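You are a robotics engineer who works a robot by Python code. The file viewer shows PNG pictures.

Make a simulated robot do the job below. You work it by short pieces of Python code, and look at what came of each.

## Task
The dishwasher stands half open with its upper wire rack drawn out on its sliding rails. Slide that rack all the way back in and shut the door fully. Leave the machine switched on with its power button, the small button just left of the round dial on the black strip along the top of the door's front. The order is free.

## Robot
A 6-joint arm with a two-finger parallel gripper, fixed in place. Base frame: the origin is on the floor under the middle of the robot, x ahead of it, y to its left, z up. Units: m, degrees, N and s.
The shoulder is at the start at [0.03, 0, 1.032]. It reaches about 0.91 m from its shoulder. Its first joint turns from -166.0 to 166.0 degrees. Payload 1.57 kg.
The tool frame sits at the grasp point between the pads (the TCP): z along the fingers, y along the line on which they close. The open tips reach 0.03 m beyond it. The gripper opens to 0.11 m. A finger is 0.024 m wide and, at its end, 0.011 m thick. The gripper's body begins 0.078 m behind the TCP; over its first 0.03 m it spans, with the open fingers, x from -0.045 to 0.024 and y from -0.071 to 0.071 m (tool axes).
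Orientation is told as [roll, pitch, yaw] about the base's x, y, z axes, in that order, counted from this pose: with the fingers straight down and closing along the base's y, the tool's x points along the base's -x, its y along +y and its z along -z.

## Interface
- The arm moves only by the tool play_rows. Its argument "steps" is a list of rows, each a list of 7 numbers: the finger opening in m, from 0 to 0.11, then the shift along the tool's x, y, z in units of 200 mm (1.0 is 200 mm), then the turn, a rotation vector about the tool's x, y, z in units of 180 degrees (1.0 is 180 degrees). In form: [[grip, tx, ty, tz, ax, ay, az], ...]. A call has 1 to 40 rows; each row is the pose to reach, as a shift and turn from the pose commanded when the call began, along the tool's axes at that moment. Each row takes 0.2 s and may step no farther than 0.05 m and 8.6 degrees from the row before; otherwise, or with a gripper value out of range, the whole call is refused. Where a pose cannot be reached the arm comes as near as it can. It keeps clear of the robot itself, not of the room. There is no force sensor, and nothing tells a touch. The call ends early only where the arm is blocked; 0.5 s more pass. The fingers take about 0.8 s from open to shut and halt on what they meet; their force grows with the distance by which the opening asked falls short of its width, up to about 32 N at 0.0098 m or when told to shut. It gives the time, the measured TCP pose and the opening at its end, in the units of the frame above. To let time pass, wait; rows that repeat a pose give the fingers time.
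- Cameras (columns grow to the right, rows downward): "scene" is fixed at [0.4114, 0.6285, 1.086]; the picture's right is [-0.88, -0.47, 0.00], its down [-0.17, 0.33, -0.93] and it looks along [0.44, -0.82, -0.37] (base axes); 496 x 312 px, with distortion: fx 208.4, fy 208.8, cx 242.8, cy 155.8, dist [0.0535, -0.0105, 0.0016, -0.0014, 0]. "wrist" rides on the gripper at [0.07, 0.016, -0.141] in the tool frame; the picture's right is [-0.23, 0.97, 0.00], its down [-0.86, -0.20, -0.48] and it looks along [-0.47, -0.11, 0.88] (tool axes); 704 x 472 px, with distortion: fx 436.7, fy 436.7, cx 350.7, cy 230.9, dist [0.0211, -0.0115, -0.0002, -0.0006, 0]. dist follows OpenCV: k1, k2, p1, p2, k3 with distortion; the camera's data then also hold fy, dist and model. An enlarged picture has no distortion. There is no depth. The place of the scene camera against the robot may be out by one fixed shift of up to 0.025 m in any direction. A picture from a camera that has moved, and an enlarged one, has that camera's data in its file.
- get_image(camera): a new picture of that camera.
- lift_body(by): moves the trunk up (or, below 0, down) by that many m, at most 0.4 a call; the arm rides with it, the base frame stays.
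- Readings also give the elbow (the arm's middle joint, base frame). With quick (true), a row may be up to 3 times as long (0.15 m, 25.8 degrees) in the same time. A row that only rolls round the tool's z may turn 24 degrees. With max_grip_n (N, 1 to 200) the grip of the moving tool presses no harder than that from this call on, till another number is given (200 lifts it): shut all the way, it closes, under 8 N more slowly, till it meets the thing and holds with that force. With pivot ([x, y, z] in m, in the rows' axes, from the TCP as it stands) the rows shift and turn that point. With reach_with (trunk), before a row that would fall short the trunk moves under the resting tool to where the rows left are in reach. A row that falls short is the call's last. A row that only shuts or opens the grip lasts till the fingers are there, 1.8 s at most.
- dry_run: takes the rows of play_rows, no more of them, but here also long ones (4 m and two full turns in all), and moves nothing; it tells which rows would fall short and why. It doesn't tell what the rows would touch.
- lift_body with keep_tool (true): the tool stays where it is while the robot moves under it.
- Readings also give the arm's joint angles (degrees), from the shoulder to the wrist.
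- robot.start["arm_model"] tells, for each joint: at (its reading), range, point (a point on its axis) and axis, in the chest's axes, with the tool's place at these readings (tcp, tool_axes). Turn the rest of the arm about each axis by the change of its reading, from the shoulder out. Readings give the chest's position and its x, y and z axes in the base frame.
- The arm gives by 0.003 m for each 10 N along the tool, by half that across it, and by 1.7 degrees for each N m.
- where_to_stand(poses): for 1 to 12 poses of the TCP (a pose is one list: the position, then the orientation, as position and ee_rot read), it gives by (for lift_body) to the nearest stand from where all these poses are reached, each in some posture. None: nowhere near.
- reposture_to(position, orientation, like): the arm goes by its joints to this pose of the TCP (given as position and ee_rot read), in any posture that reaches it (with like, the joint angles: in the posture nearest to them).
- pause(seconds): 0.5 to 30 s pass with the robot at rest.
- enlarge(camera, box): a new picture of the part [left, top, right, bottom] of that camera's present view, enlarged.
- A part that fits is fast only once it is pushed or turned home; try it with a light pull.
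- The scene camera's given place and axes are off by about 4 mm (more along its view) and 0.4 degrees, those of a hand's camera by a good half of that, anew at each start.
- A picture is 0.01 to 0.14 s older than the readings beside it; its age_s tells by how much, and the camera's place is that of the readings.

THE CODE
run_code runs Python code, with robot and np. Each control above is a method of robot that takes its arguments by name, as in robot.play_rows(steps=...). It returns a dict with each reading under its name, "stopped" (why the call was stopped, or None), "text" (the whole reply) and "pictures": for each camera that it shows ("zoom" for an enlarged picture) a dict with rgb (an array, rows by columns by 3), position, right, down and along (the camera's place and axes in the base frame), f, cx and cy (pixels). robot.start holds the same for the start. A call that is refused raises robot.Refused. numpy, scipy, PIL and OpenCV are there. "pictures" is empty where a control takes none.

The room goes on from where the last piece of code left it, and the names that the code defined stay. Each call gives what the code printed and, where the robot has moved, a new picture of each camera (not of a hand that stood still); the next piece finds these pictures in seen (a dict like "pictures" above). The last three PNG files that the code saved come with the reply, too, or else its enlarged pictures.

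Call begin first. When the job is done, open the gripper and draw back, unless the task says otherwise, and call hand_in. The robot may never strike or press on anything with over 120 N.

Request:
begin()

```text
The code runs in /workdir/runs/start0.
time_s: 0.0
position: [0.2217, -0.3379, 0.9435]
ee_rot: [0.1, 0.1, -0.1]
gripper_width: 0.1099
joint angles: [60.3, 14.1, 0.0, 114.7, -16.1, 59.9, -76.3]
elbow: [0.0889, -0.1022, 1.354]
trunk travel left (down, up): [-0.025, 0.565]
chest position: [-0.0001, 0.0013, 1.0314]
chest axes: [[1.0, -0.0004, 0.0], [0.0004, 1.0, 0.0], [0.0, 0.0, 1.0]]
at 0 s; pictures: scene, wrist
```

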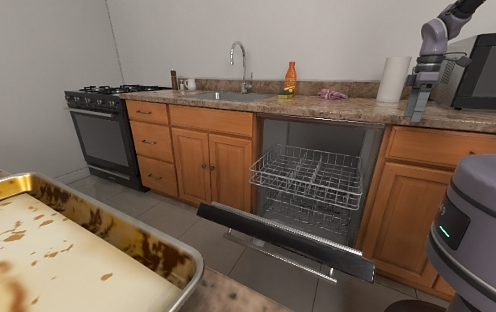

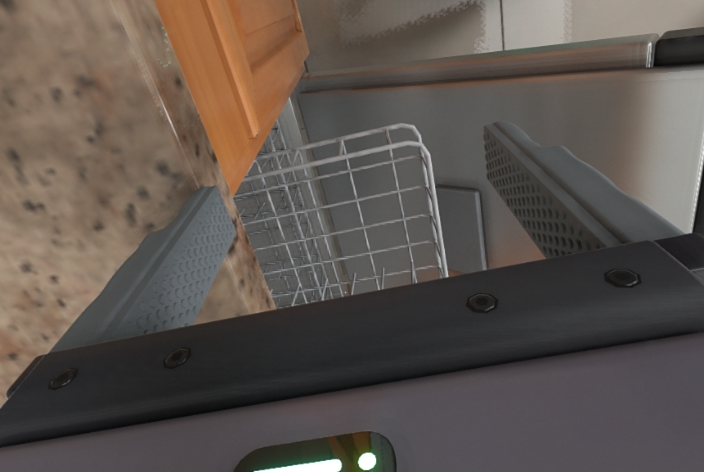

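```python
import numpy as np, json
s=robot.start
for k,v in s.items():
    if k!='pictures': print(k, v)
for c,p in s['pictures'].items():
    print(c,{k:v for k,v in p.items() if k!='rgb'})
from PIL import Image
r=robot.enlarge(camera='scene', box=[180,100,400,312])
print(r['text'])
z=r['pictures']['zoom']; print({k:v for k,v in z.items() if k!='rgb'}, z['rgb'].shape)
```

```text
stopped None
text time_s: 0.0
position: [0.2217, -0.3379, 0.9435]
ee_rot: [0.1, 0.1, -0.1]
gripper_width: 0.1099
joint angles: [60.3, 14.1, 0.0, 114.7, -16.1, 59.9, -76.3]
elbow: [0.0889, -0.1022, 1.354]
trunk travel left (down, up): [-0.025, 0.565]
chest position: [-0.0001, 0.0013, 1.0314]
chest axes: [[1.0, -0.0004, 0.0], [0.0004, 1.0, 0.0], [0.0, 0.0, 1.0]]
time_s 0.0
position [0.2217, -0.3379, 0.9435]
ee_rot [0.1, 0.1, -0.1]
gripper_width 0.1099
joint angles [60.3, 14.1, 0.0, 114.7, -16.1, 59.9, -76.3]
elbow [0.0889, -0.1022, 1.354]
trunk travel left (down, up) [-0.025, 0.565]
chest position [-0.0001, 0.0013, 1.0314]
chest axes [[1.0, -0.0004, 0.0], [0.0004, 1.0, 0.0], [0.0, 0.0, 1.0]]
arm_model {'at': [60.31, 14.06, 0.0, 114.7, -16.1, 59.9, -76.35], 'range': [[-164.0, 164.0], [-84.0, 118.0], [0.0, 0.0], [2.0, 147.0], [-164.0, 164.0], [-164.0, 164.0], [-172.0, 172.0]], 'point': [[0.03, 0.0, -0.1619], [0.03, 0.0, 0.0], [0.0424, -0.0217, 0.0999], [0.0888, -0.1032, 0.324], [0.1393, -0.1917, 0.289], [0.2225, -0.3377, 0.1541], [0.2225, -0.3377, 0.0841]], 'axis': [[0.0, 0.0, -1.0], [0.8687, 0.4953, 0.0], [0.0, 0.0, 0.0], [0.8687, 0.4953, 0.0], [0.3862, -0.6774, -0.6262], [0.8415, 0.2039, -0.5004], [-0.0002, -0.0001, -1.0]], 'slides': [False, False, False, False, False, False, False], 'tcp': [0.2224, -0.3377, -0.0889], 'tool_axes': [[-1.0, 0.0005, 0.0002], [0.0005, 1.0, -0.0001], [-0.0002, -0.0001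, -1.0]]}
scene {'position': array([0.4114, 0.6285, 1.086 ]), 'right': array([-0.8827, -0.4699,  0.    ]), 'down': array([-0.1743,  0.3274, -0.9287]), 'along': array([ 0.4363, -0.8198, -0.3709]), 'f': 208.4, 'cx': 242.8, 'cy': 155.8, 'fy': 208.8, 'dist': array([ 0.0535, -0.0105,  0.0016, -0.0014,  0.    ]), 'model': 'radial', 'age_s': 0.022}
wrist {'position': array([ 0.1526, -0.3218,  1.0845]), 'right': array([0.2286, 0.9735, 0.001 ]), 'down': array([ 0.855 , -0.2012,  0.4778]), 'along': array([ 0.4654, -0.1084, -0.8785]), 'f': 436.7, 'cx': 350.7, 'cy': 230.9, 'fy': 436.7, 'dist': array([ 0.0211, -0.0115, -0.0002, -0.0006,  0.    ]), 'model': 'radial', 'age_s': 0.033}
1.51 times; it has an f, cx and cy of its own
{'position': array([0.4114, 0.6285, 1.086 ]), 'right': array([-0.8827, -0.4699,  0.    ]), 'down': array([-0.1743,  0.3274, -0.9287]), 'along': array([ 0.4363, -0.8198, -0.3709]), 'f': 314.1, 'cx': 179.2, 'cy': 83.5, 'age_s': 0.022} (312, 496, 3)
at 0 s; pictures: 002_zoom.png
```

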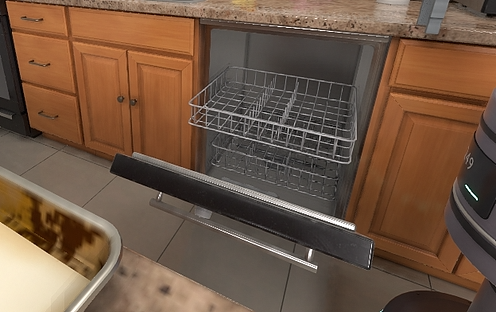

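```python
import cv2
def save(p,name,scale=2):
    im=Image.fromarray(p['rgb'])
    im=im.resize((int(im.width*scale),int(im.height*scale)),Image.LANCZOS); im.save(name)
zs={}
for n,b in {'a':[190,185,310,275],'b':[280,215,400,300],'c':[240,105,400,215]}.items():
    r=robot.enlarge(camera='scene', box=b); zs[n]=r['pictures']['zoom']; save(zs[n],f'z{n}.png',2)
    print({k:v for k,v in zs[n].items() if k in('f','cx','cy')})
```

```text
{'f': 739.2, 'cx': 222.5, 'cy': -102.8}
{'f': 782.9, 'cx': -108.3, 'cy': -215.3}
{'f': 593.7, 'cx': 33.0, 'cy': 144.2}
at 0 s; pictures: za.png, zb.png, zc.png
```

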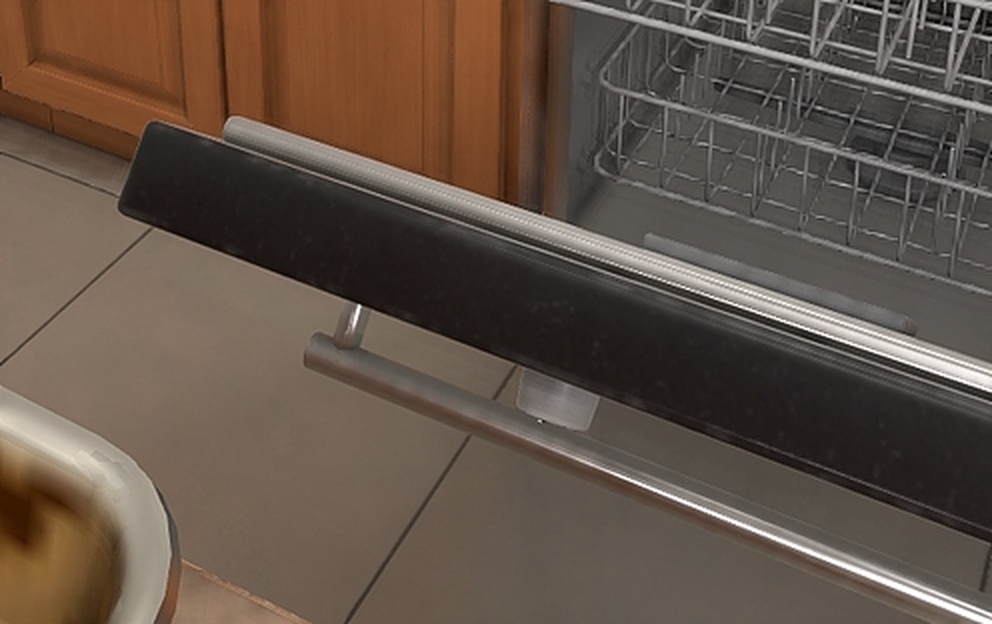

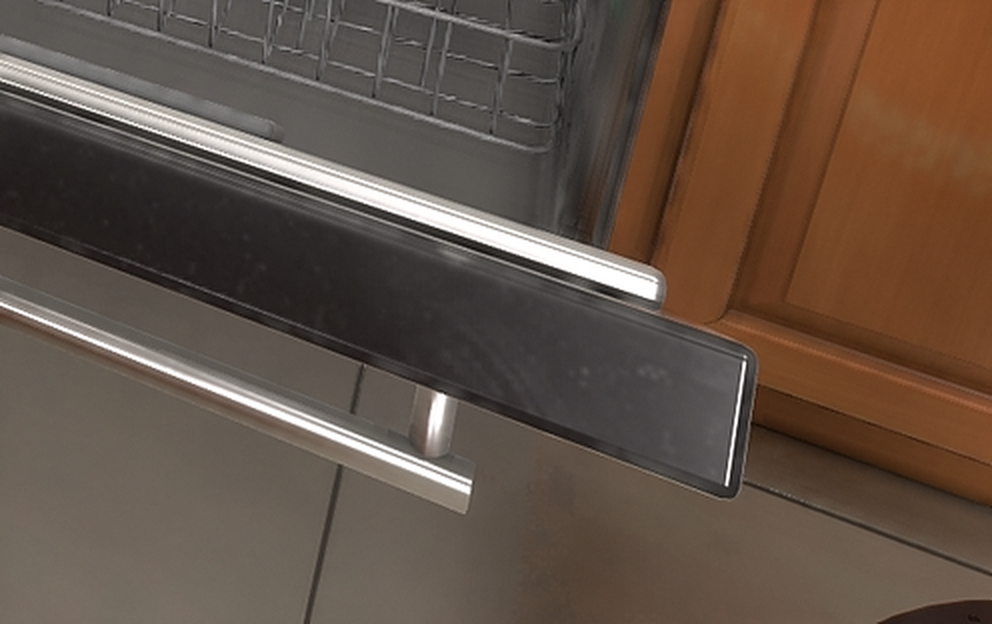

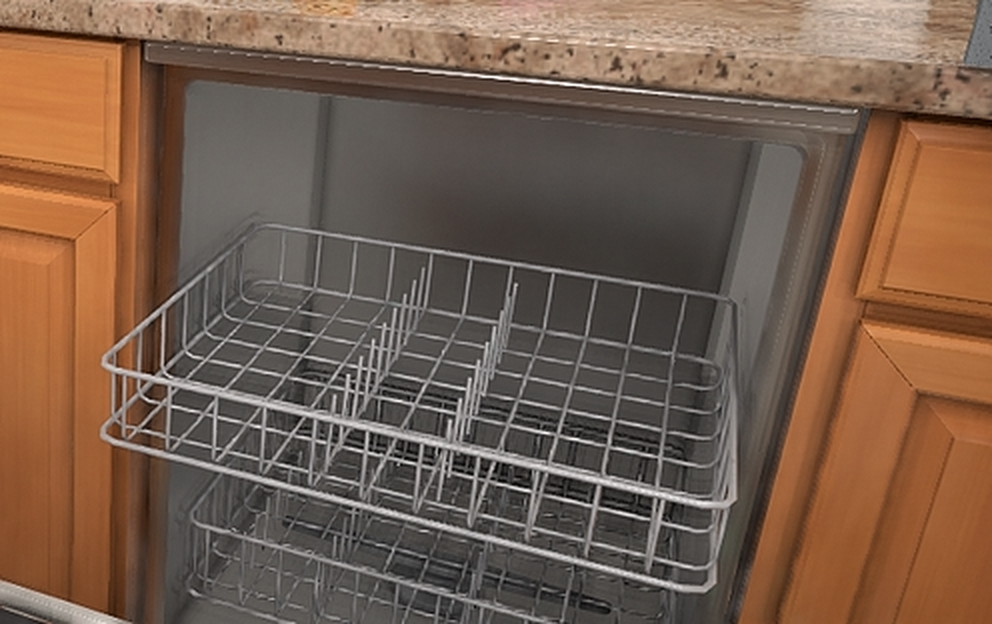

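```python
from scipy.spatial.transform import Rotation as Rot
def ray(p,u,v):
    if 'dist' in p and p['dist'] is not None:
        K=np.array([[p['f'],0,p['cx']],[0,p.get('fy',p['f']),p['cy']],[0,0,1]])
        x,y=cv2.undistortPoints(np.array([[[u,v]]],float),K,np.array(p['dist'],float))[0,0]
    else:
        x=(u-p['cx'])/p['f']; y=(v-p['cy'])/p.get('fy',p['f'])
    d=np.array(p['right'])*x+np.array(p['down'])*y+np.array(p['along'])
    return np.array(p['position'],float), d/np.linalg.norm(d)
def proj(p,X):
    X=np.atleast_2d(np.array(X,float))-np.array(p['position'])
    c=np.stack([X@p['right'],X@p['down'],X@p['along']],1)
    K=np.array([[p['f'],0,p['cx']],[0,p.get('fy',p['f']),p['cy']],[0,0,1]])
    d=np.array(p['dist'],float) if 'dist' in p and p['dist'] is not None else np.zeros(5)
    return cv2.projectPoints(c,np.zeros(3),np.zeros(3),K,d)[0][:,0,:]
def tri(*rs):
    A=np.zeros((3,3));b=np.zeros(3)
    for o,d in rs:
        M=np.eye(3)-np.outer(d,d);A+=M;b+=M@o
    X=np.linalg.solve(A,b)
    return X,[float(np.linalg.norm(np.cross(X-o,d))) for o,d in rs]
def hit(r,ax,val):
    o,d=r; return o+d*(val-o[ax])/d[ax]
np.set_printoptions(precision=4,suppress=True)
W0=s['pictures']['wrist']; S0=s['pictures']['scene']
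def zr(n,u,v,sc=2): return ray(zs[n],(u+.5)/sc-.5,(v+.5)/sc-.5)
print('rack top near corner',tri(ray(W0,424,148),zr('c',735,503)))
print('rack bottom near corner',tri(ray(W0,412,127),zr('c',712,588)))
print('door top inner steel end',tri(ray(W0,655,38),zr('b',660,275)))
save(W0,'w0.png',2); save(S0,'s0.png',3)
```

```text
rack top near corner (array([ 0.3255, -0.2771,  0.6084]), [0.004865414911713842, 0.004865414911713953])
rack bottom near corner (array([ 0.3245, -0.2809,  0.5291]), [0.007047786878134089, 0.007047786878134194])
door top inner steel end (array([ 0.2975, -0.0028,  0.5473]), [0.02199216002978377, 0.021992160029783728])
at 0 s; pictures: w0.png, s0.png
```

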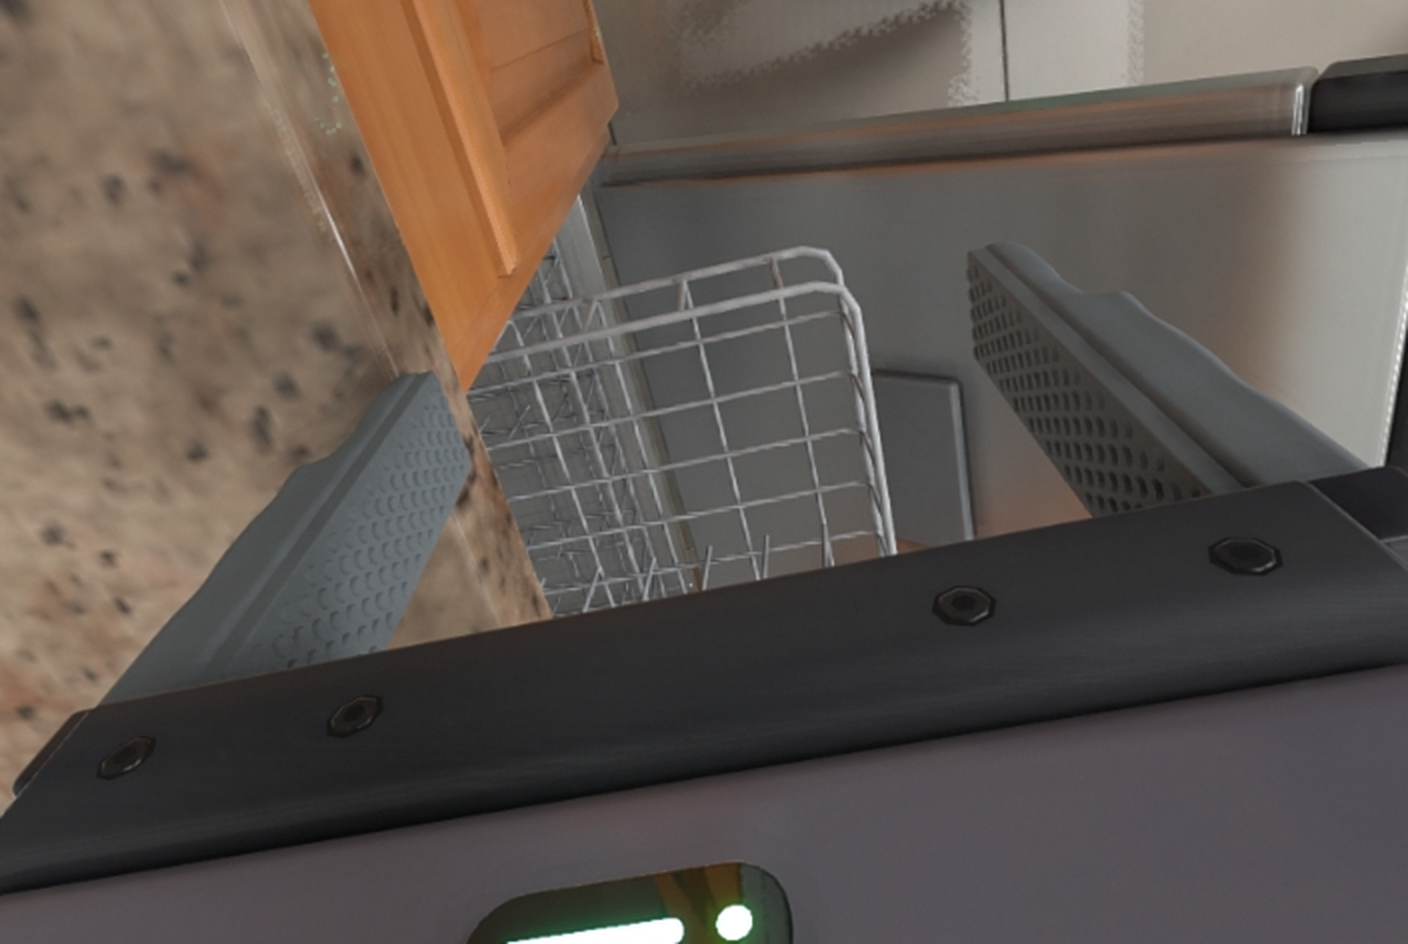

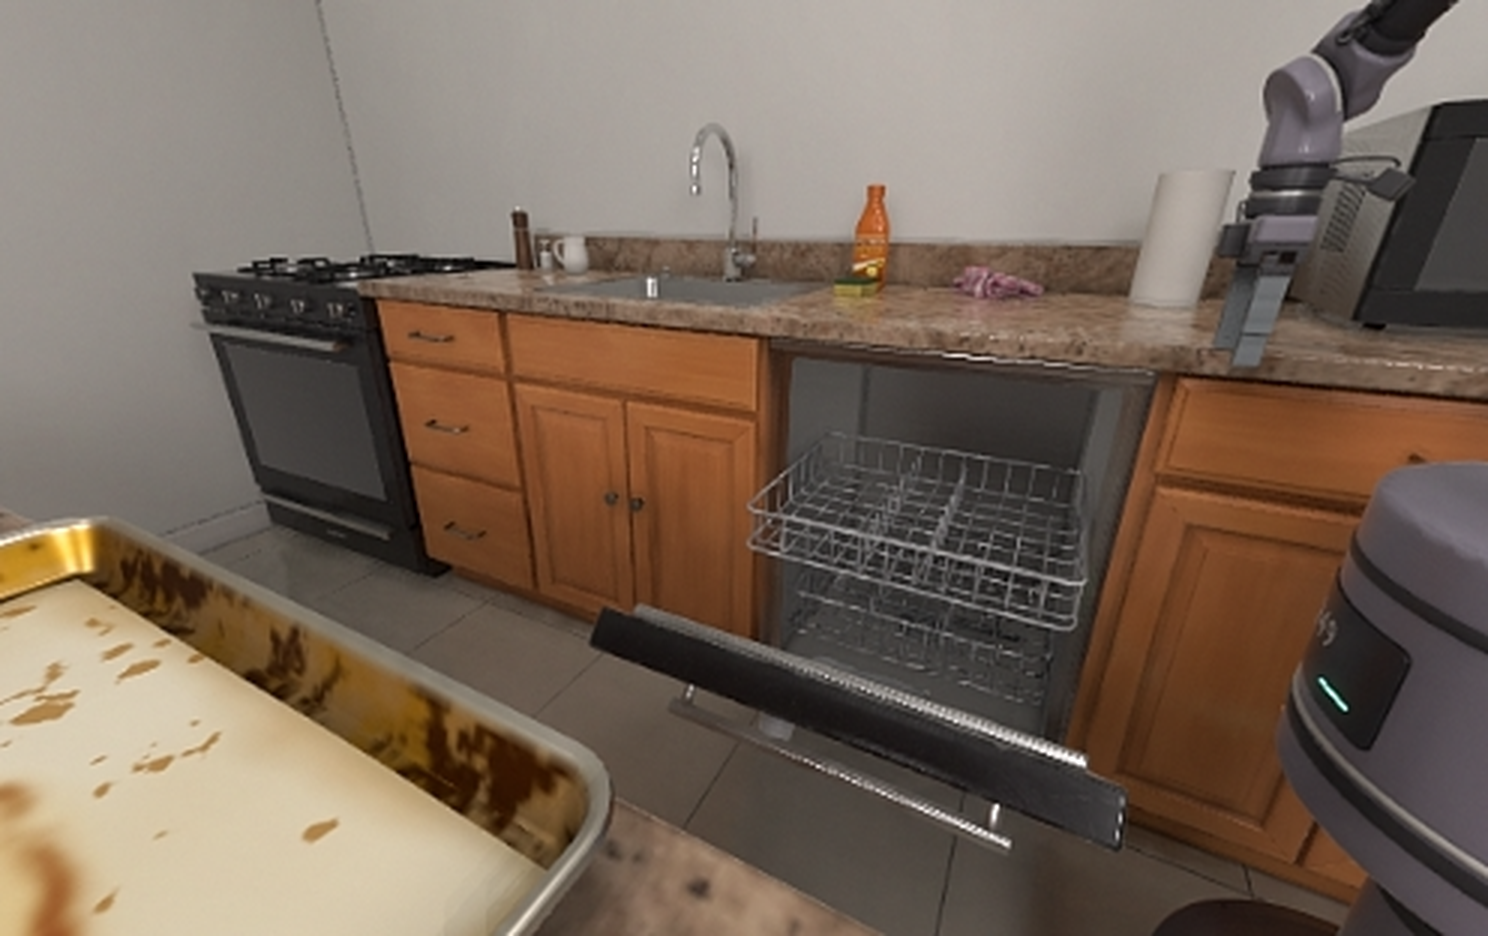

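```python
R0=np.diag([-1.,1,-1])
def rpy2R(e): return Rot.from_euler('xyz',e,degrees=True).as_matrix()@R0
def R2rpy(R): return Rot.from_matrix(R@R0.T).as_euler('xyz',degrees=True)
st={'p':np.array(s['position']),'R':rpy2R(s['ee_rot']),'g':0.11,'q':s['joint angles'],'last':s}
def upd(r):
    st['p']=np.array(r['position']); st['R']=rpy2R(r['ee_rot']); st['q']=r['joint angles']; st['last']=r
def show(r):
    print('t',r['time_s'],'pos',r['position'],'rot',r['ee_rot'],'w',r['gripper_width'],'q',r['joint angles'],'elbow',r['elbow'],'chest',r['chest position'],'stopped',r['stopped'])
def mkrows(wps,g=None,step=0.03,ang=6.0,p0=None,Rs=None):
    p0=st['p'] if p0 is None else p0; Rs=st['R'] if Rs is None else Rs
    g=st['g'] if g is None else g
    rows=[];pp=p0;Rp=Rs
    for p,R in wps:
        p=np.array(p,float); R=Rp if R is None else R
        rv=Rot.from_matrix(Rp.T@R).as_rotvec()
        n=max(1,int(np.ceil(np.linalg.norm(p-pp)/step-1e-6)),int(np.ceil(np.degrees(np.linalg.norm(rv))/ang-1e-6)))
        for i in range(1,n+1):
            pi=pp+(p-pp)*i/n; Ri=Rp@Rot.from_rotvec(rv*i/n).as_matrix()
            rows.append([float(g)]+[float(x) for x in Rs.T@(pi-p0)/0.2]+[float(x) for x in Rot.from_matrix(Rs.T@Ri).as_rotvec()/np.pi])
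        pp=p;Rp=R
    return rows
def go(wps,g=None,step=0.03,ang=6.0,**kw):
    rows=mkrows(wps,g,step,ang)
    assert len(rows)<=40,len(rows)
    r=robot.play_rows(steps=rows,**kw)
    if g is not None: st['g']=g
    upd(r);show(r);return r
def dry(wps,step=0.05,ang=8.5):
    rows=mkrows(wps,None,step,ang)
    if len(rows)>40: rows=mkrows(wps,None,step*2,ang*2)
    r=robot.dry_run(steps=rows); print(r['text']); return r
def toolR(z,xhint):
    z=np.array(z,float);z/=np.linalg.norm(z);x=np.array(xhint,float);x=x-z*(x@z);x/=np.linalg.norm(x)
    return np.stack([x,np.cross(z,x),z],1)
AM=s['arm_model']
def fk(q,chest=None):
    chest=np.array(st['last']['chest position']) if chest is None else np.array(chest)
    T=np.eye(4);pts=[]
    for i in range(7):
        pt=np.array(AM['point'][i]);ax=np.array(AM['axis'][i])
        pts.append((T@np.r_[pt,1])[:3]+chest)
        if np.linalg.norm(ax)<.5: continue
        R=Rot.from_rotvec(ax/np.linalg.norm(ax)*np.radians(q[i]-AM['at'][i])).as_matrix()
        Ti=np.eye(4);Ti[:3,:3]=R;Ti[:3,3]=pt-R@pt;T=T@Ti
    return (T@np.r_[AM['tcp'],1])[:3]+chest, T[:3,:3]@np.array(AM['tool_axes']).T, np.array(pts)
from scipy.optimize import least_squares
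lo=np.array([r_[0] for r_ in AM['range']]);hi=np.array([r_[1] for r_ in AM['range']]);act=[0,1,3,4,5,6]
def ik(p,R,q0,chest=None):
    def f(x):
        q=np.zeros(7);q[act]=x;pp,RR,_=fk(q,chest)
        return np.r_[pp-p,0.3*Rot.from_matrix(RR@R.T).as_rotvec()]
    x0=np.clip(np.array(q0,float)[act],lo[act]+.01,hi[act]-.01)
    o=least_squares(f,x0,bounds=(lo[act],hi[act]),x_scale=50)
    q=np.zeros(7);q[act]=o.x;return q,np.linalg.norm(o.fun)
print(fk(st['q']))
dry([(st['p']+[0,0.03,0.06],None),([0.4,-0.15,1.03],None)])
```

```text
(array([ 0.2223, -0.3363,  0.9422]), array([[-1.    ,  0.0012, -0.0005],
       [ 0.0012,  1.    ,  0.0005],
       [ 0.0005,  0.0005, -1.    ]]), array([[ 0.0299,  0.0013,  0.8695],
       [ 0.0299,  0.0013,  1.0314],
       [ 0.0423, -0.0205,  1.1313],
       [ 0.0888, -0.1021,  1.3553],
       [ 0.1393, -0.1906,  1.3202],
       [ 0.2225, -0.3365,  1.1852],
       [ 0.2225, -0.3364,  1.1152]]))
every row is in reach
at 0 s; pictures: scene, wrist
```

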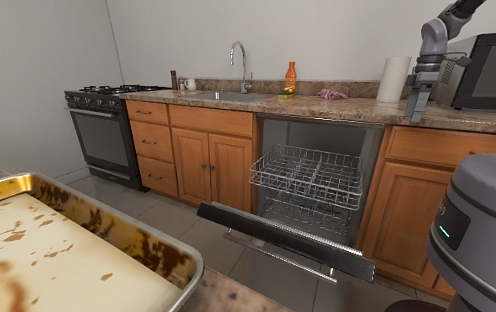

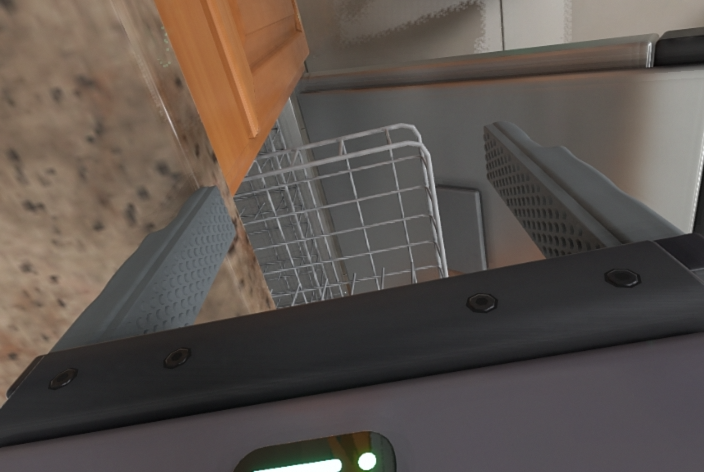

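```python
r=go([(st['p']+[0,0.03,0.06],None),([0.4,-0.15,1.03],None)])
```

```text
t 2.7 pos [0.4005, -0.1496, 1.0313] rot [-0.1, 0.2, -0.2] w 0.1099 q [21.7, 9.7, 0.0, 103.4, -22.7, 79.2, -44.0] elbow [0.1161, -0.0341, 1.3655] chest [-0.0003, 0.0012, 1.0314] stopped None
at 3 s; pictures: scene, wrist
```

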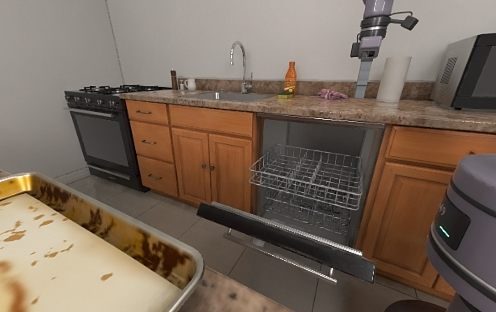

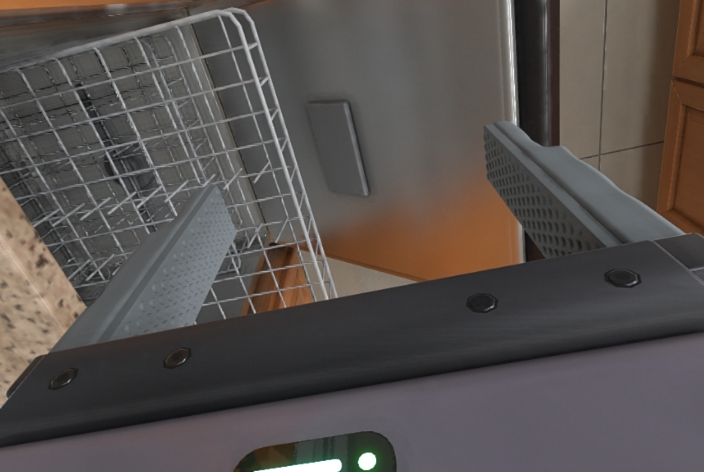

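```python
W1=seen['wrist']; save(W1,'w1.png',2)
r=go([([0.42,0.05,1.0],rpy2R([0,0,0]))])
W2=robot.get_image(camera='wrist')['pictures']['wrist']; save(W2,'w2.png',2)
```

```text
t 4.6 pos [0.4191, 0.0512, 0.9996] rot [-0.4, 0.1, -0.2] w 0.1099 q [-7.6, 10.4, 0.0, 108.4, -20.3, 72.1, -12.2] elbow [0.1256, 0.0106, 1.3651] chest [-0.0003, 0.0012, 1.0314] stopped None
at 5 s; pictures: scene, wrist, w1.png, w2.png
```

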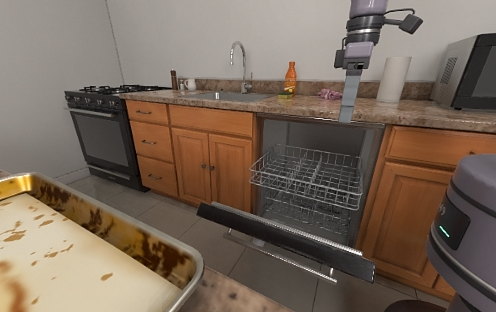

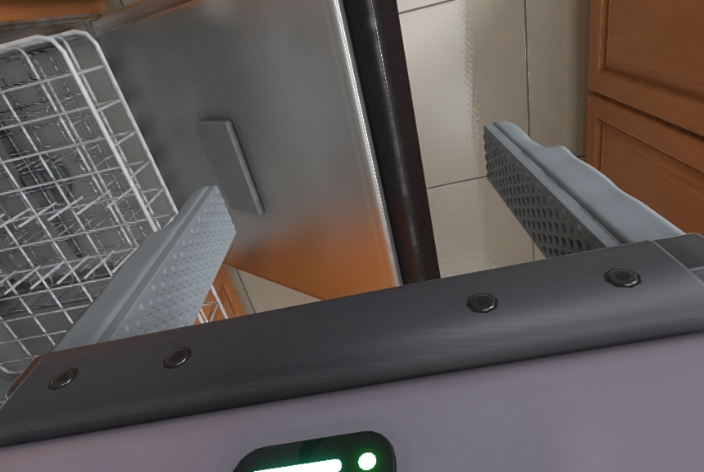

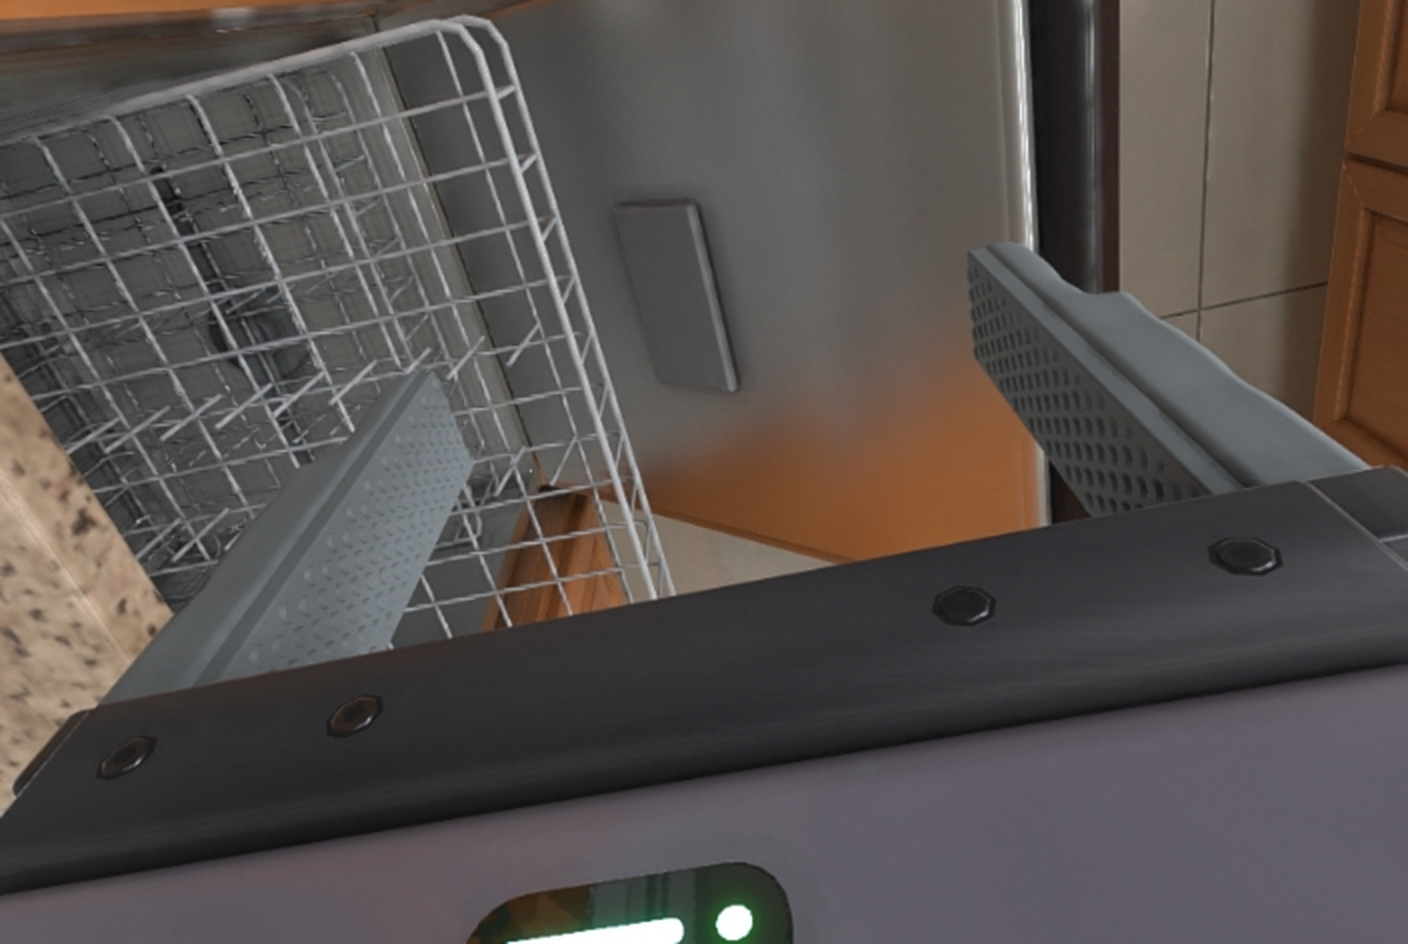

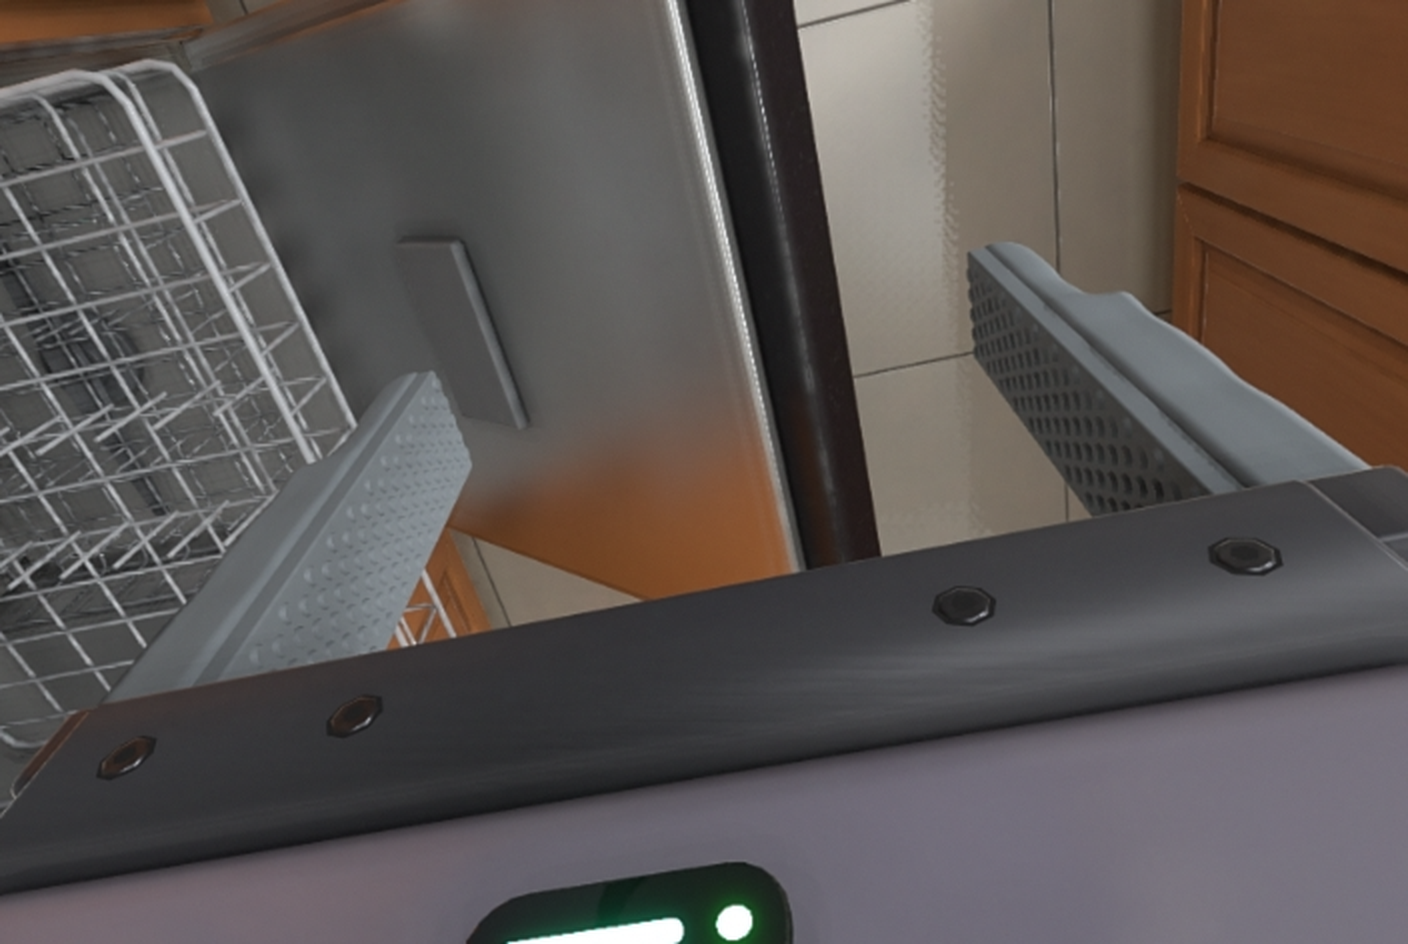

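```python
def r2(p,u,v,sc=2): return ray(p,(u+.5)/sc-.5,(v+.5)/sc-.5)
def plane(p,a,b,sc=2):
    o,d1=r2(p,*a,sc);_,d2=r2(p,*b,sc);n=np.cross(d1,d2);return o,n/np.linalg.norm(n)
def line(*pls,xs=(0.35,0.55,0.75)):
    out=[]
    for x in xs:
        A=np.array([n[1:] for o,n in pls]);b=np.array([n@o-n[0]*x for o,n in pls])
        yz=np.linalg.lstsq(A,b,rcond=None)[0];out.append(np.r_[x,yz,np.abs(A@yz-b).max()])
    return np.array(out)
print('lid1',tri(r2(W1,697,204),r2(W2,462,240),r2(W0,958,379)))
print('lid2',tri(r2(W1,737,390),r2(W2,527,427)))
print('rack top rim\n',line(plane(W1,(487,80),(658,598)),plane(W2,(143,130),(312,460)),plane(W0,(858,320),(893,550))))
print('rack low rim\n',line(plane(W1,(508,60),(672,595)),plane(W2,(195,100),(354,425))))
print('door outer top edge\n',line(plane(W1,(1120,10),(1120,280)),plane(W2,(795,10),(881,550))))
print('tile x',tri(r2(W1,1198,313),r2(W2,1057,335)))
print('cab corner',tri(r2(W1,1345,158),r2(W2,1180,186)))
print('scene rack rim', [hit(zr('c',u,v),2,0.61) for u,v in [(106,362),(735,503),(260,226),(735,300)]])
print('scene door top', [hit(zr('a',u,v),0,0.88) for u,v in [(150,122),(120,210)]], [hit(zr('b',u,v),0,0.28) for u,v in [(755,347),(737,497)]])
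```

```text
lid1 (array([ 0.489 , -0.1771,  0.3972]), [0.0014017066472609614, 0.00022654927746433825, 0.0013274773802911051])
lid2 (array([ 0.6714, -0.1818,  0.3937]), [0.0004007818536519625, 0.00040078185365206794])
rack top rim
 [[ 0.35   -0.2722  0.5936  0.0015]
 [ 0.55   -0.2723  0.5935  0.0004]
 [ 0.75   -0.2725  0.5933  0.0007]]
rack low rim
 [[ 0.35   -0.2734  0.5206  0.    ]
 [ 0.55   -0.2761  0.5128  0.    ]
 [ 0.75   -0.2788  0.505   0.    ]]
door outer top edge
 [[0.35   0.1173 0.549  0.    ]
 [0.55   0.1164 0.5491 0.    ]
 [0.75   0.1155 0.5491 0.    ]]
tile x (array([ 0.8798,  0.4453, -0.0111]), [0.001015377898374597, 0.0010153778983745892])
cab corner (array([0.6803, 0.5603, 0.0834]), [0.0009166915949252904, 0.0009166915949253604])
scene rack rim [array([ 0.852 , -0.2781,  0.61  ]), array([ 0.33  , -0.2781,  0.61  ]), array([ 0.8578, -0.7235,  0.61  ]), array([ 0.3333, -0.7275,  0.61  ])]
scene door top [array([0.88  , 0.0952, 0.6156]), array([0.88  , 0.1255, 0.5772])] [array([ 0.28  , -0.0022,  0.533 ]), array([0.28  , 0.0417, 0.4935])]
at 5 s; pictures: none, as the robot has not moved
```

```python
def Rpush(a,yaw=0):
    a=np.radians(a); R=toolR([0,-np.cos(a),-np.sin(a)],[0,-np.sin(a),np.cos(a)])
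    return Rot.from_euler('z',yaw,degrees=True).as_matrix()@R
def sim(wps,n=6,q=None,p=None,R=None,chest=None,pr=True):
    q=st['q'] if q is None else q;p=st['p'] if p is None else p;R=st['R'] if R is None else R
    for pw,Rw in wps:
        Rw=R if Rw is None else Rw; pw=np.array(pw,float)
        rv=Rot.from_matrix(R.T@Rw).as_rotvec()
        for i in range(1,n+1):
            q,e=ik(p+(pw-p)*i/n,R@Rot.from_rotvec(rv*i/n).as_matrix(),q,chest)
        p,R=pw,Rw
        P=fk(q,chest)[2]
        if pr: print(pw,np.round(q,0),round(e,4),'elb',P[3].round(2),'w5',P[5].round(2),'w6',P[6].round(2))
    return q
wps=[([0.52,-0.02,0.92],rpy2R([0,0,60])),([0.58,-0.10,0.78],Rpush(45)),([0.58,-0.24,0.58],None),([0.58,-0.52,0.58],None)]
sim(wps)
dry(wps)
```

```text
[ 0.52 -0.02  0.92] [  2.  31.   0.  93. -18.  66. -81.] 0.0 elb [ 0.24 -0.01  1.31] w5 [ 0.52 -0.02  1.16] w6 [ 0.52 -0.02  1.09]
[ 0.58 -0.1   0.78] [ -7.  61.   0.  78. -73.  73. -68.] 0.0 elb [0.35 0.04 1.17] w5 [0.58 0.07 0.95] w6 [0.58 0.02 0.9 ]
[ 0.58 -0.24  0.58] [  7.  91.   0.  54. -81.  60. -63.] 0.0 elb [ 0.37 -0.04  0.99] w5 [ 0.58 -0.07  0.75] w6 [ 0.58 -0.12  0.7 ]
[ 0.58 -0.52  0.58] [  33.  108.    0.   13.  -69.   50. -101.] 0.0386 elb [ 0.29 -0.17  0.89] w5 [ 0.54 -0.33  0.76] w6 [ 0.54 -0.38  0.71]
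would fall short: row 24, 25, 26 (row 24: the arm is stretched; short by 0.014 m and 0.0 degrees; no clear posture reaches the last pose from here; with reach_with the robot looks for a place from which the rows are in reach)
at 5 s; pictures: scene, wrist
```

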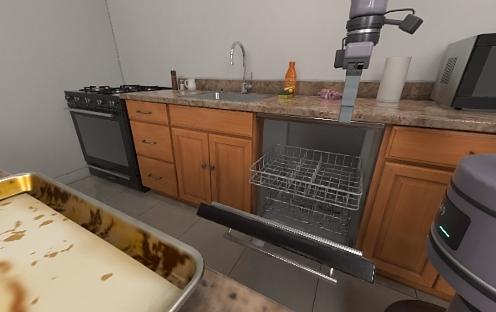

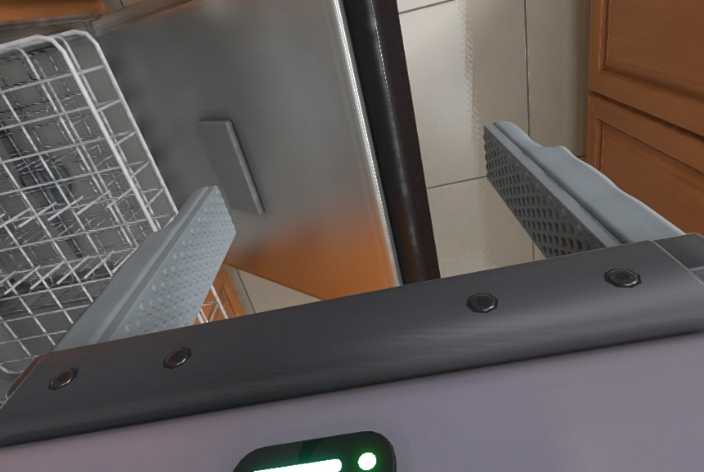

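```python
wps=[([0.48,0.0,0.95],rpy2R([0,0,60])),([0.48,-0.08,0.80],Rpush(35))]
sim(wps+[([0.48,-0.24,0.58],Rpush(45)),([0.48,-0.52,0.58],None)])
r=go(wps)
```

```text
[0.48 0.   0.95] [  0.  22.   0. 101. -18.  67. -78.] 0.0 elb [0.19 0.   1.33] w5 [0.48 0.   1.19] w6 [0.48 0.   1.12]
[ 0.48 -0.08  0.8 ] [-15.  53.   0. 102. -83.  76. -49.] 0.0 elb [0.32 0.08 1.21] w5 [0.48 0.12 0.94] w6 [0.48 0.06 0.9 ]
[ 0.48 -0.24  0.58] [  9.  81.   0.  85. -98.  52. -33.] 0.0 elb [ 0.37 -0.05  1.05] w5 [ 0.48 -0.07  0.75] w6 [ 0.48 -0.12  0.7 ]
[ 0.48 -0.52  0.58] [ 38.  94.   0.  47. -89.  40. -72.] 0.0 elb [ 0.3  -0.21  0.97] w5 [ 0.48 -0.35  0.75] w6 [ 0.48 -0.4   0.7 ]
t 9.6 pos [0.4819, -0.0783, 0.7974] rot [-0.9, 54.5, 90.0] w 0.1099 q [-14.9, 52.8, 0.0, 101.8, -82.7, 75.3, -48.1] elbow [0.317, 0.079, 1.2094] chest [-0.0001, 0.0013, 1.0314] stopped None
at 10 s; pictures: scene, wrist
```

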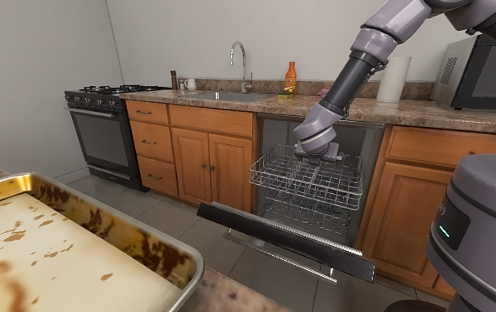

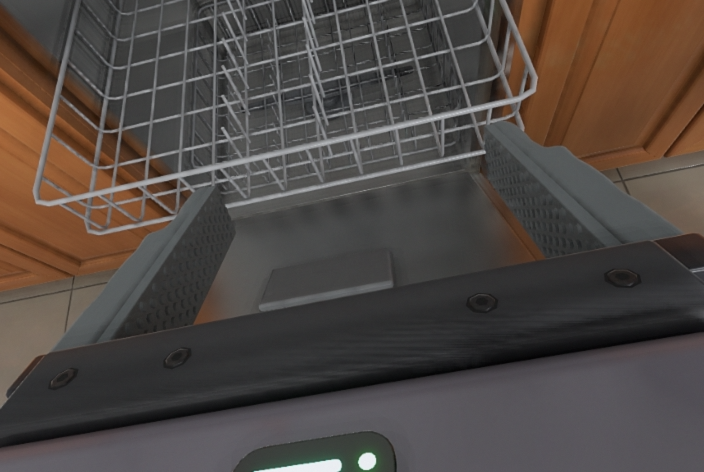

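```python
W3=seen['wrist']; save(W3,'w3.png',2)
wps=[([0.50,-0.08,0.82],Rpush(0))]
sim(wps)
r=go(wps)
W4=robot.get_image(camera='wrist')['pictures']['wrist']; save(W4,'w4.png',2)
```

```text
[ 0.5  -0.08  0.82] [ -19.   73.    0.   84. -114.  120.  -63.] 0.0 elb [0.35 0.11 1.1 ] w5 [0.5  0.16 0.82] w6 [0.5  0.09 0.82]
t 11.2 pos [0.5006, -0.0796, 0.8213] rot [66.1, 89.6, 155.9] w 0.1099 q [-19.0, 73.1, 0.0, 83.3, -113.3, 120.5, -63.9] elbow [0.3484, 0.1088, 1.0968] chest [-0.0002, 0.0013, 1.0314] stopped None
at 11 s; pictures: scene, wrist, w3.png, w4.png
```

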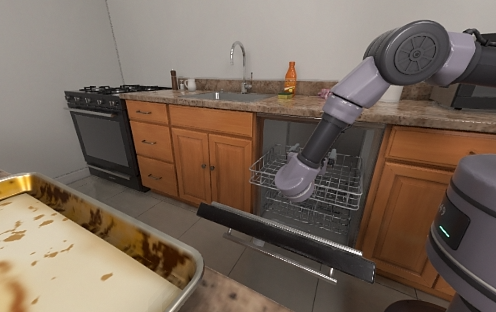

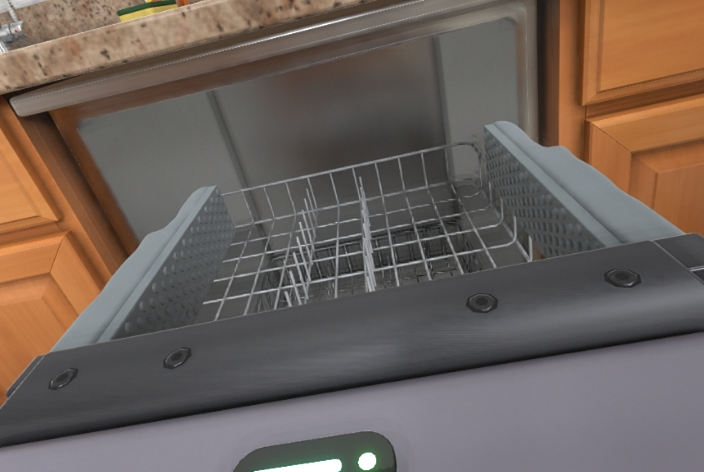

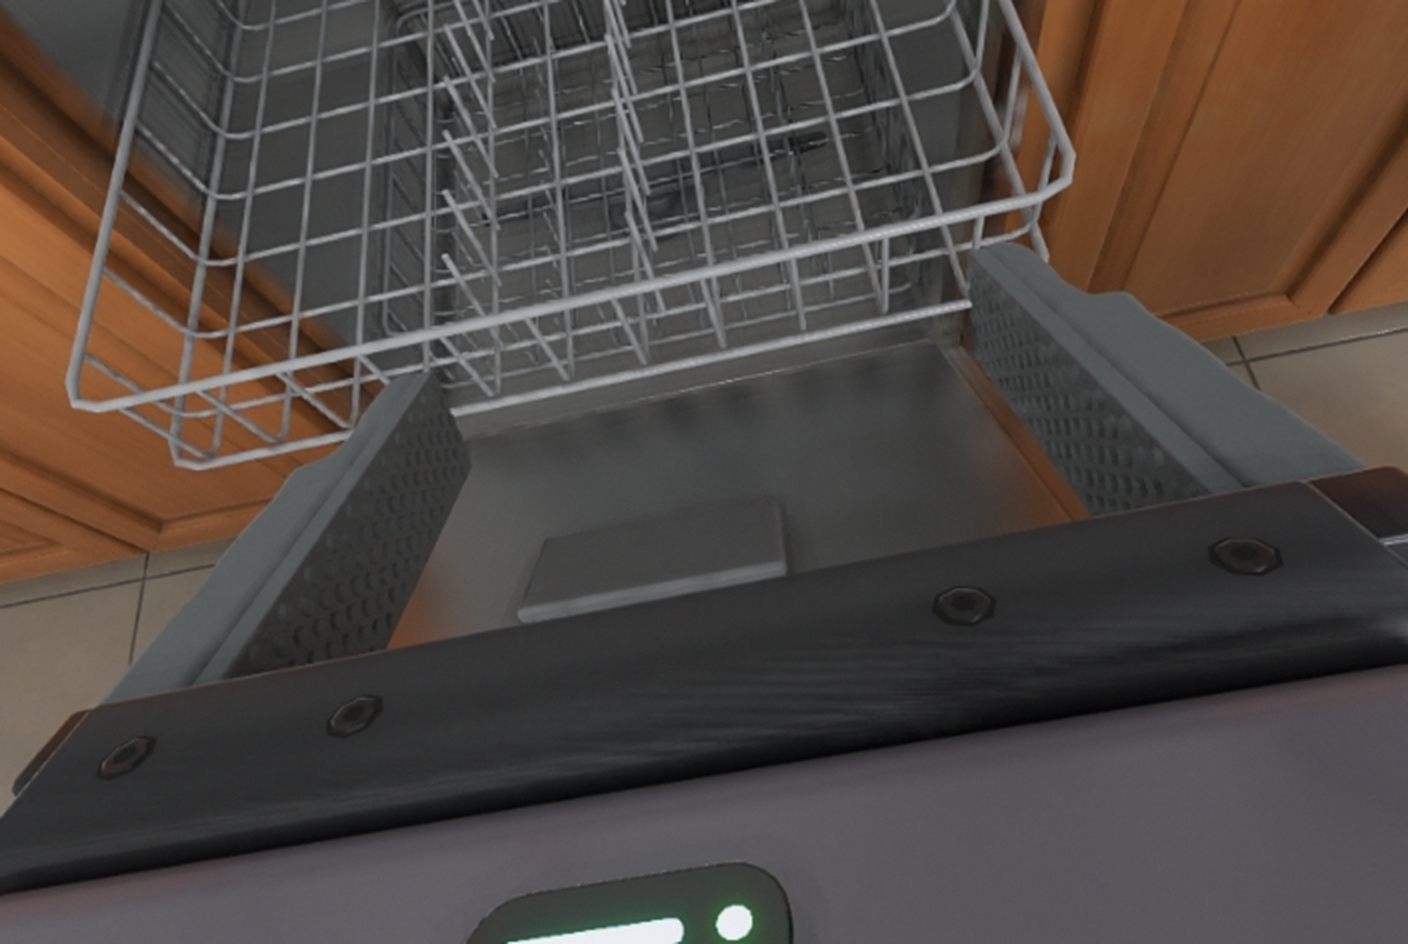

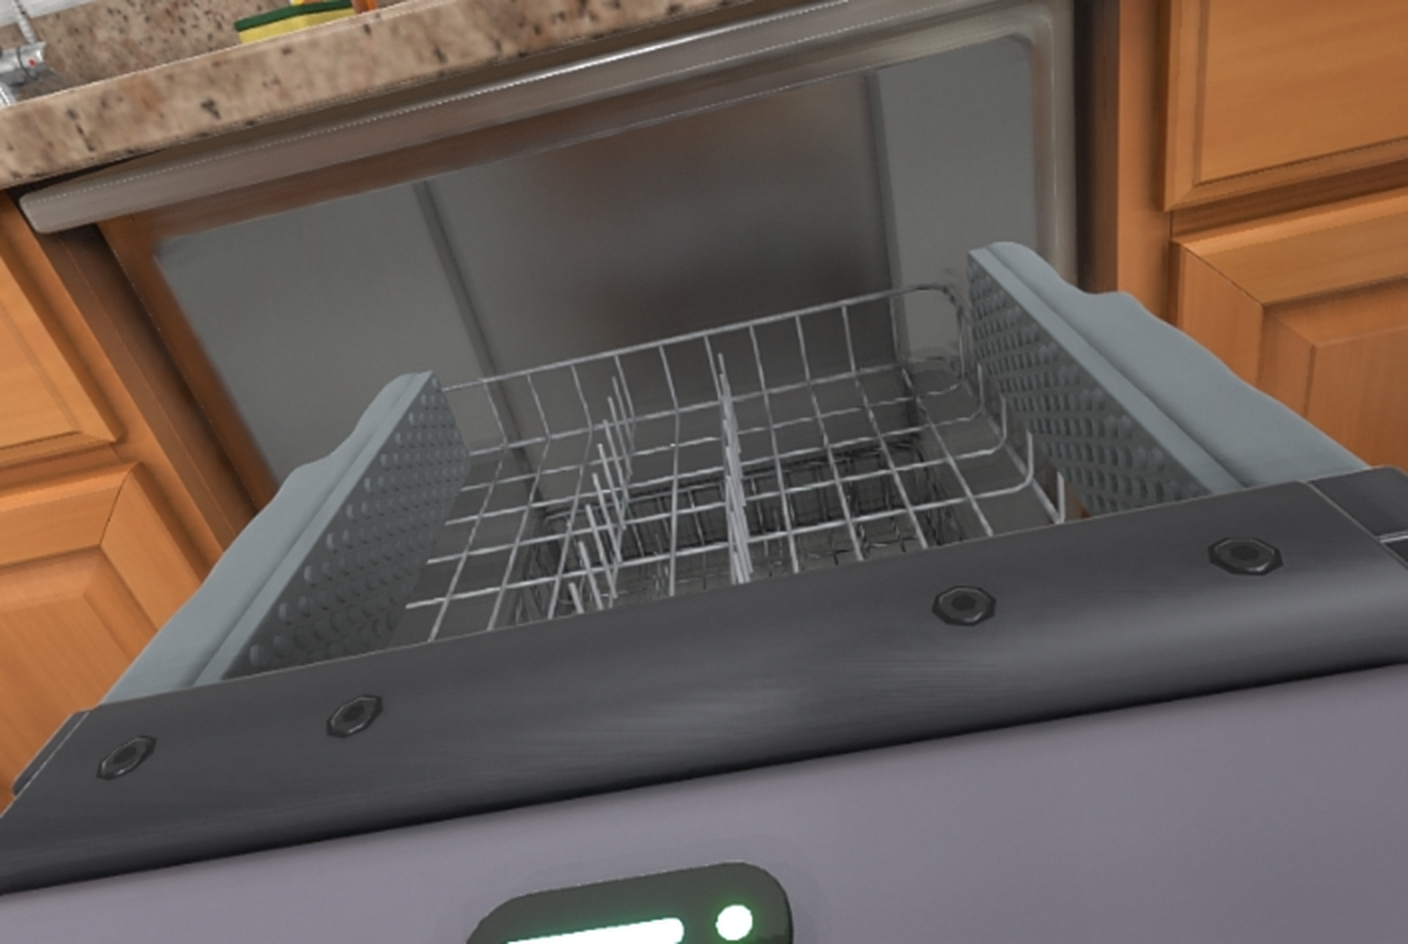

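```python
print('rack top rim\n',line(plane(W1,(487,80),(658,598)),plane(W2,(143,130),(312,460)),plane(W0,(858,320),(893,550)),plane(W3,(120,405),(1030,200))))
print('rack low rim\n',line(plane(W1,(508,60),(672,595)),plane(W2,(195,100),(354,425)),plane(W3,(200,466),(965,305))))
print('wires x',[hit(r2(W3,u,v),1,-0.273).round(3) for u,v in [(167,405),(285,378),(362,360),(440,345),(527,320),(612,302),(703,282),(793,262),(886,240),(980,220)]])
print('opening TL',tri(r2(W4,155,243),zr('c',187,84)))
print('opening TR',tri(r2(W4,1028,36),zr('c',808,147)))
print('top strip L',tri(r2(W4,22,198),zr('c',146,45)))
print('rack back R',tri(r2(W4,945,288),zr('c',735,300)))
def vline(*pls,zz=(0.6,0.75)):
    out=[]
    for z in zz:
        A=np.array([n[:2] for o,n in pls]);b=np.array([n@o-n[2]*z for o,n in pls])
        out.append(np.r_[np.linalg.lstsq(A,b,rcond=None)[0],z])
    return np.array(out)
print('back L',vline(plane(W4,(421,185),(500,400)),plane(zs['c'],(327,100),(317,220))))
print('back R',vline(plane(W4,(872,75),(897,280)),plane(zs['c'],(755,142),(728,280))))
print('counter bottom edge\n',line(plane(W4,(5,188),(790,0)),plane(zs['c'],(130,38),(900,115)), plane(W1,(2,358),(170,612))))
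print('counter top edge\n',line(plane(W4,(5,110),(480,0)),plane(W1,(2,358),(170,612))))
```

```text
rack top rim
 [[ 0.35   -0.2719  0.5977  0.0027]
 [ 0.55   -0.272   0.5978  0.0022]
 [ 0.75   -0.2721  0.5978  0.0022]]
rack low rim
 [[ 0.35   -0.2726  0.5239  0.0008]
 [ 0.55   -0.2739  0.5213  0.0021]
 [ 0.75   -0.2751  0.5188  0.0034]]
wires x [array([ 0.791, -0.273,  0.592]), array([ 0.723, -0.273,  0.592]), array([ 0.679, -0.273,  0.593]), array([ 0.638, -0.273,  0.591]), array([ 0.589, -0.273,  0.595]), array([ 0.545, -0.273,  0.595]), array([ 0.499, -0.273,  0.594]), array([ 0.454, -0.273,  0.594]), array([ 0.409, -0.273,  0.594]), array([ 0.365, -0.273,  0.593])]
opening TL (array([ 0.8937, -0.556 ,  0.8172]), [0.0013307189918465205, 0.0013307189918466765])
opening TR (array([ 0.3192, -0.4678,  0.8325]), [0.00657514963018408, 0.006575149630184055])
top strip L (array([ 0.9129, -0.4881,  0.868 ]), [0.0010722411930748615, 0.0010722411930748142])
rack back R (array([ 0.3398, -0.6212,  0.643 ]), [0.004063966220166206, 0.00406396622016623])
back L [[ 0.9169 -1.1942  0.6   ]
 [ 0.9197 -1.2045  0.75  ]]
back R [[ 0.3367 -0.8743  0.6   ]
 [ 0.341  -0.8484  0.75  ]]
counter bottom edge
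 [[ 0.35   -0.4058  0.8782  0.0055]
 [ 0.55   -0.4042  0.8802  0.0054]
 [ 0.75   -0.4026  0.8823  0.0054]]
counter top edge
 [[ 0.35   -0.3833  0.9008  0.    ]
 [ 0.55   -0.3795  0.9051  0.    ]
 [ 0.75   -0.3758  0.9094  0.    ]]
at 11 s; pictures: none, as the robot has not moved
```

```python
wps=[([0.66,-0.16,0.78],Rpush(0))]
sim(wps)
r=go(wps)
W5=robot.get_image(camera='wrist')['pictures']['wrist']; save(W5,'w5.png',2)
```

```text
[ 0.66 -0.16  0.78] [  -7.  106.    0.   13. -126.  116. -101.] 0.0151 elb [0.35 0.04 0.9 ] w5 [0.64 0.08 0.79] w6 [0.64 0.01 0.79]
t 13.1 pos [0.6388, -0.1533, 0.7846] rot [-132.8, 89.8, -42.9] w 0.1099 q [-8.4, 103.9, 0.0, 16.5, -126.9, 120.5, -100.4] elbow [0.352, 0.0468, 0.912] chest [-0.0001, 0.0012, 1.0314] stopped None
at 13 s; pictures: scene, wrist, w5.png
```

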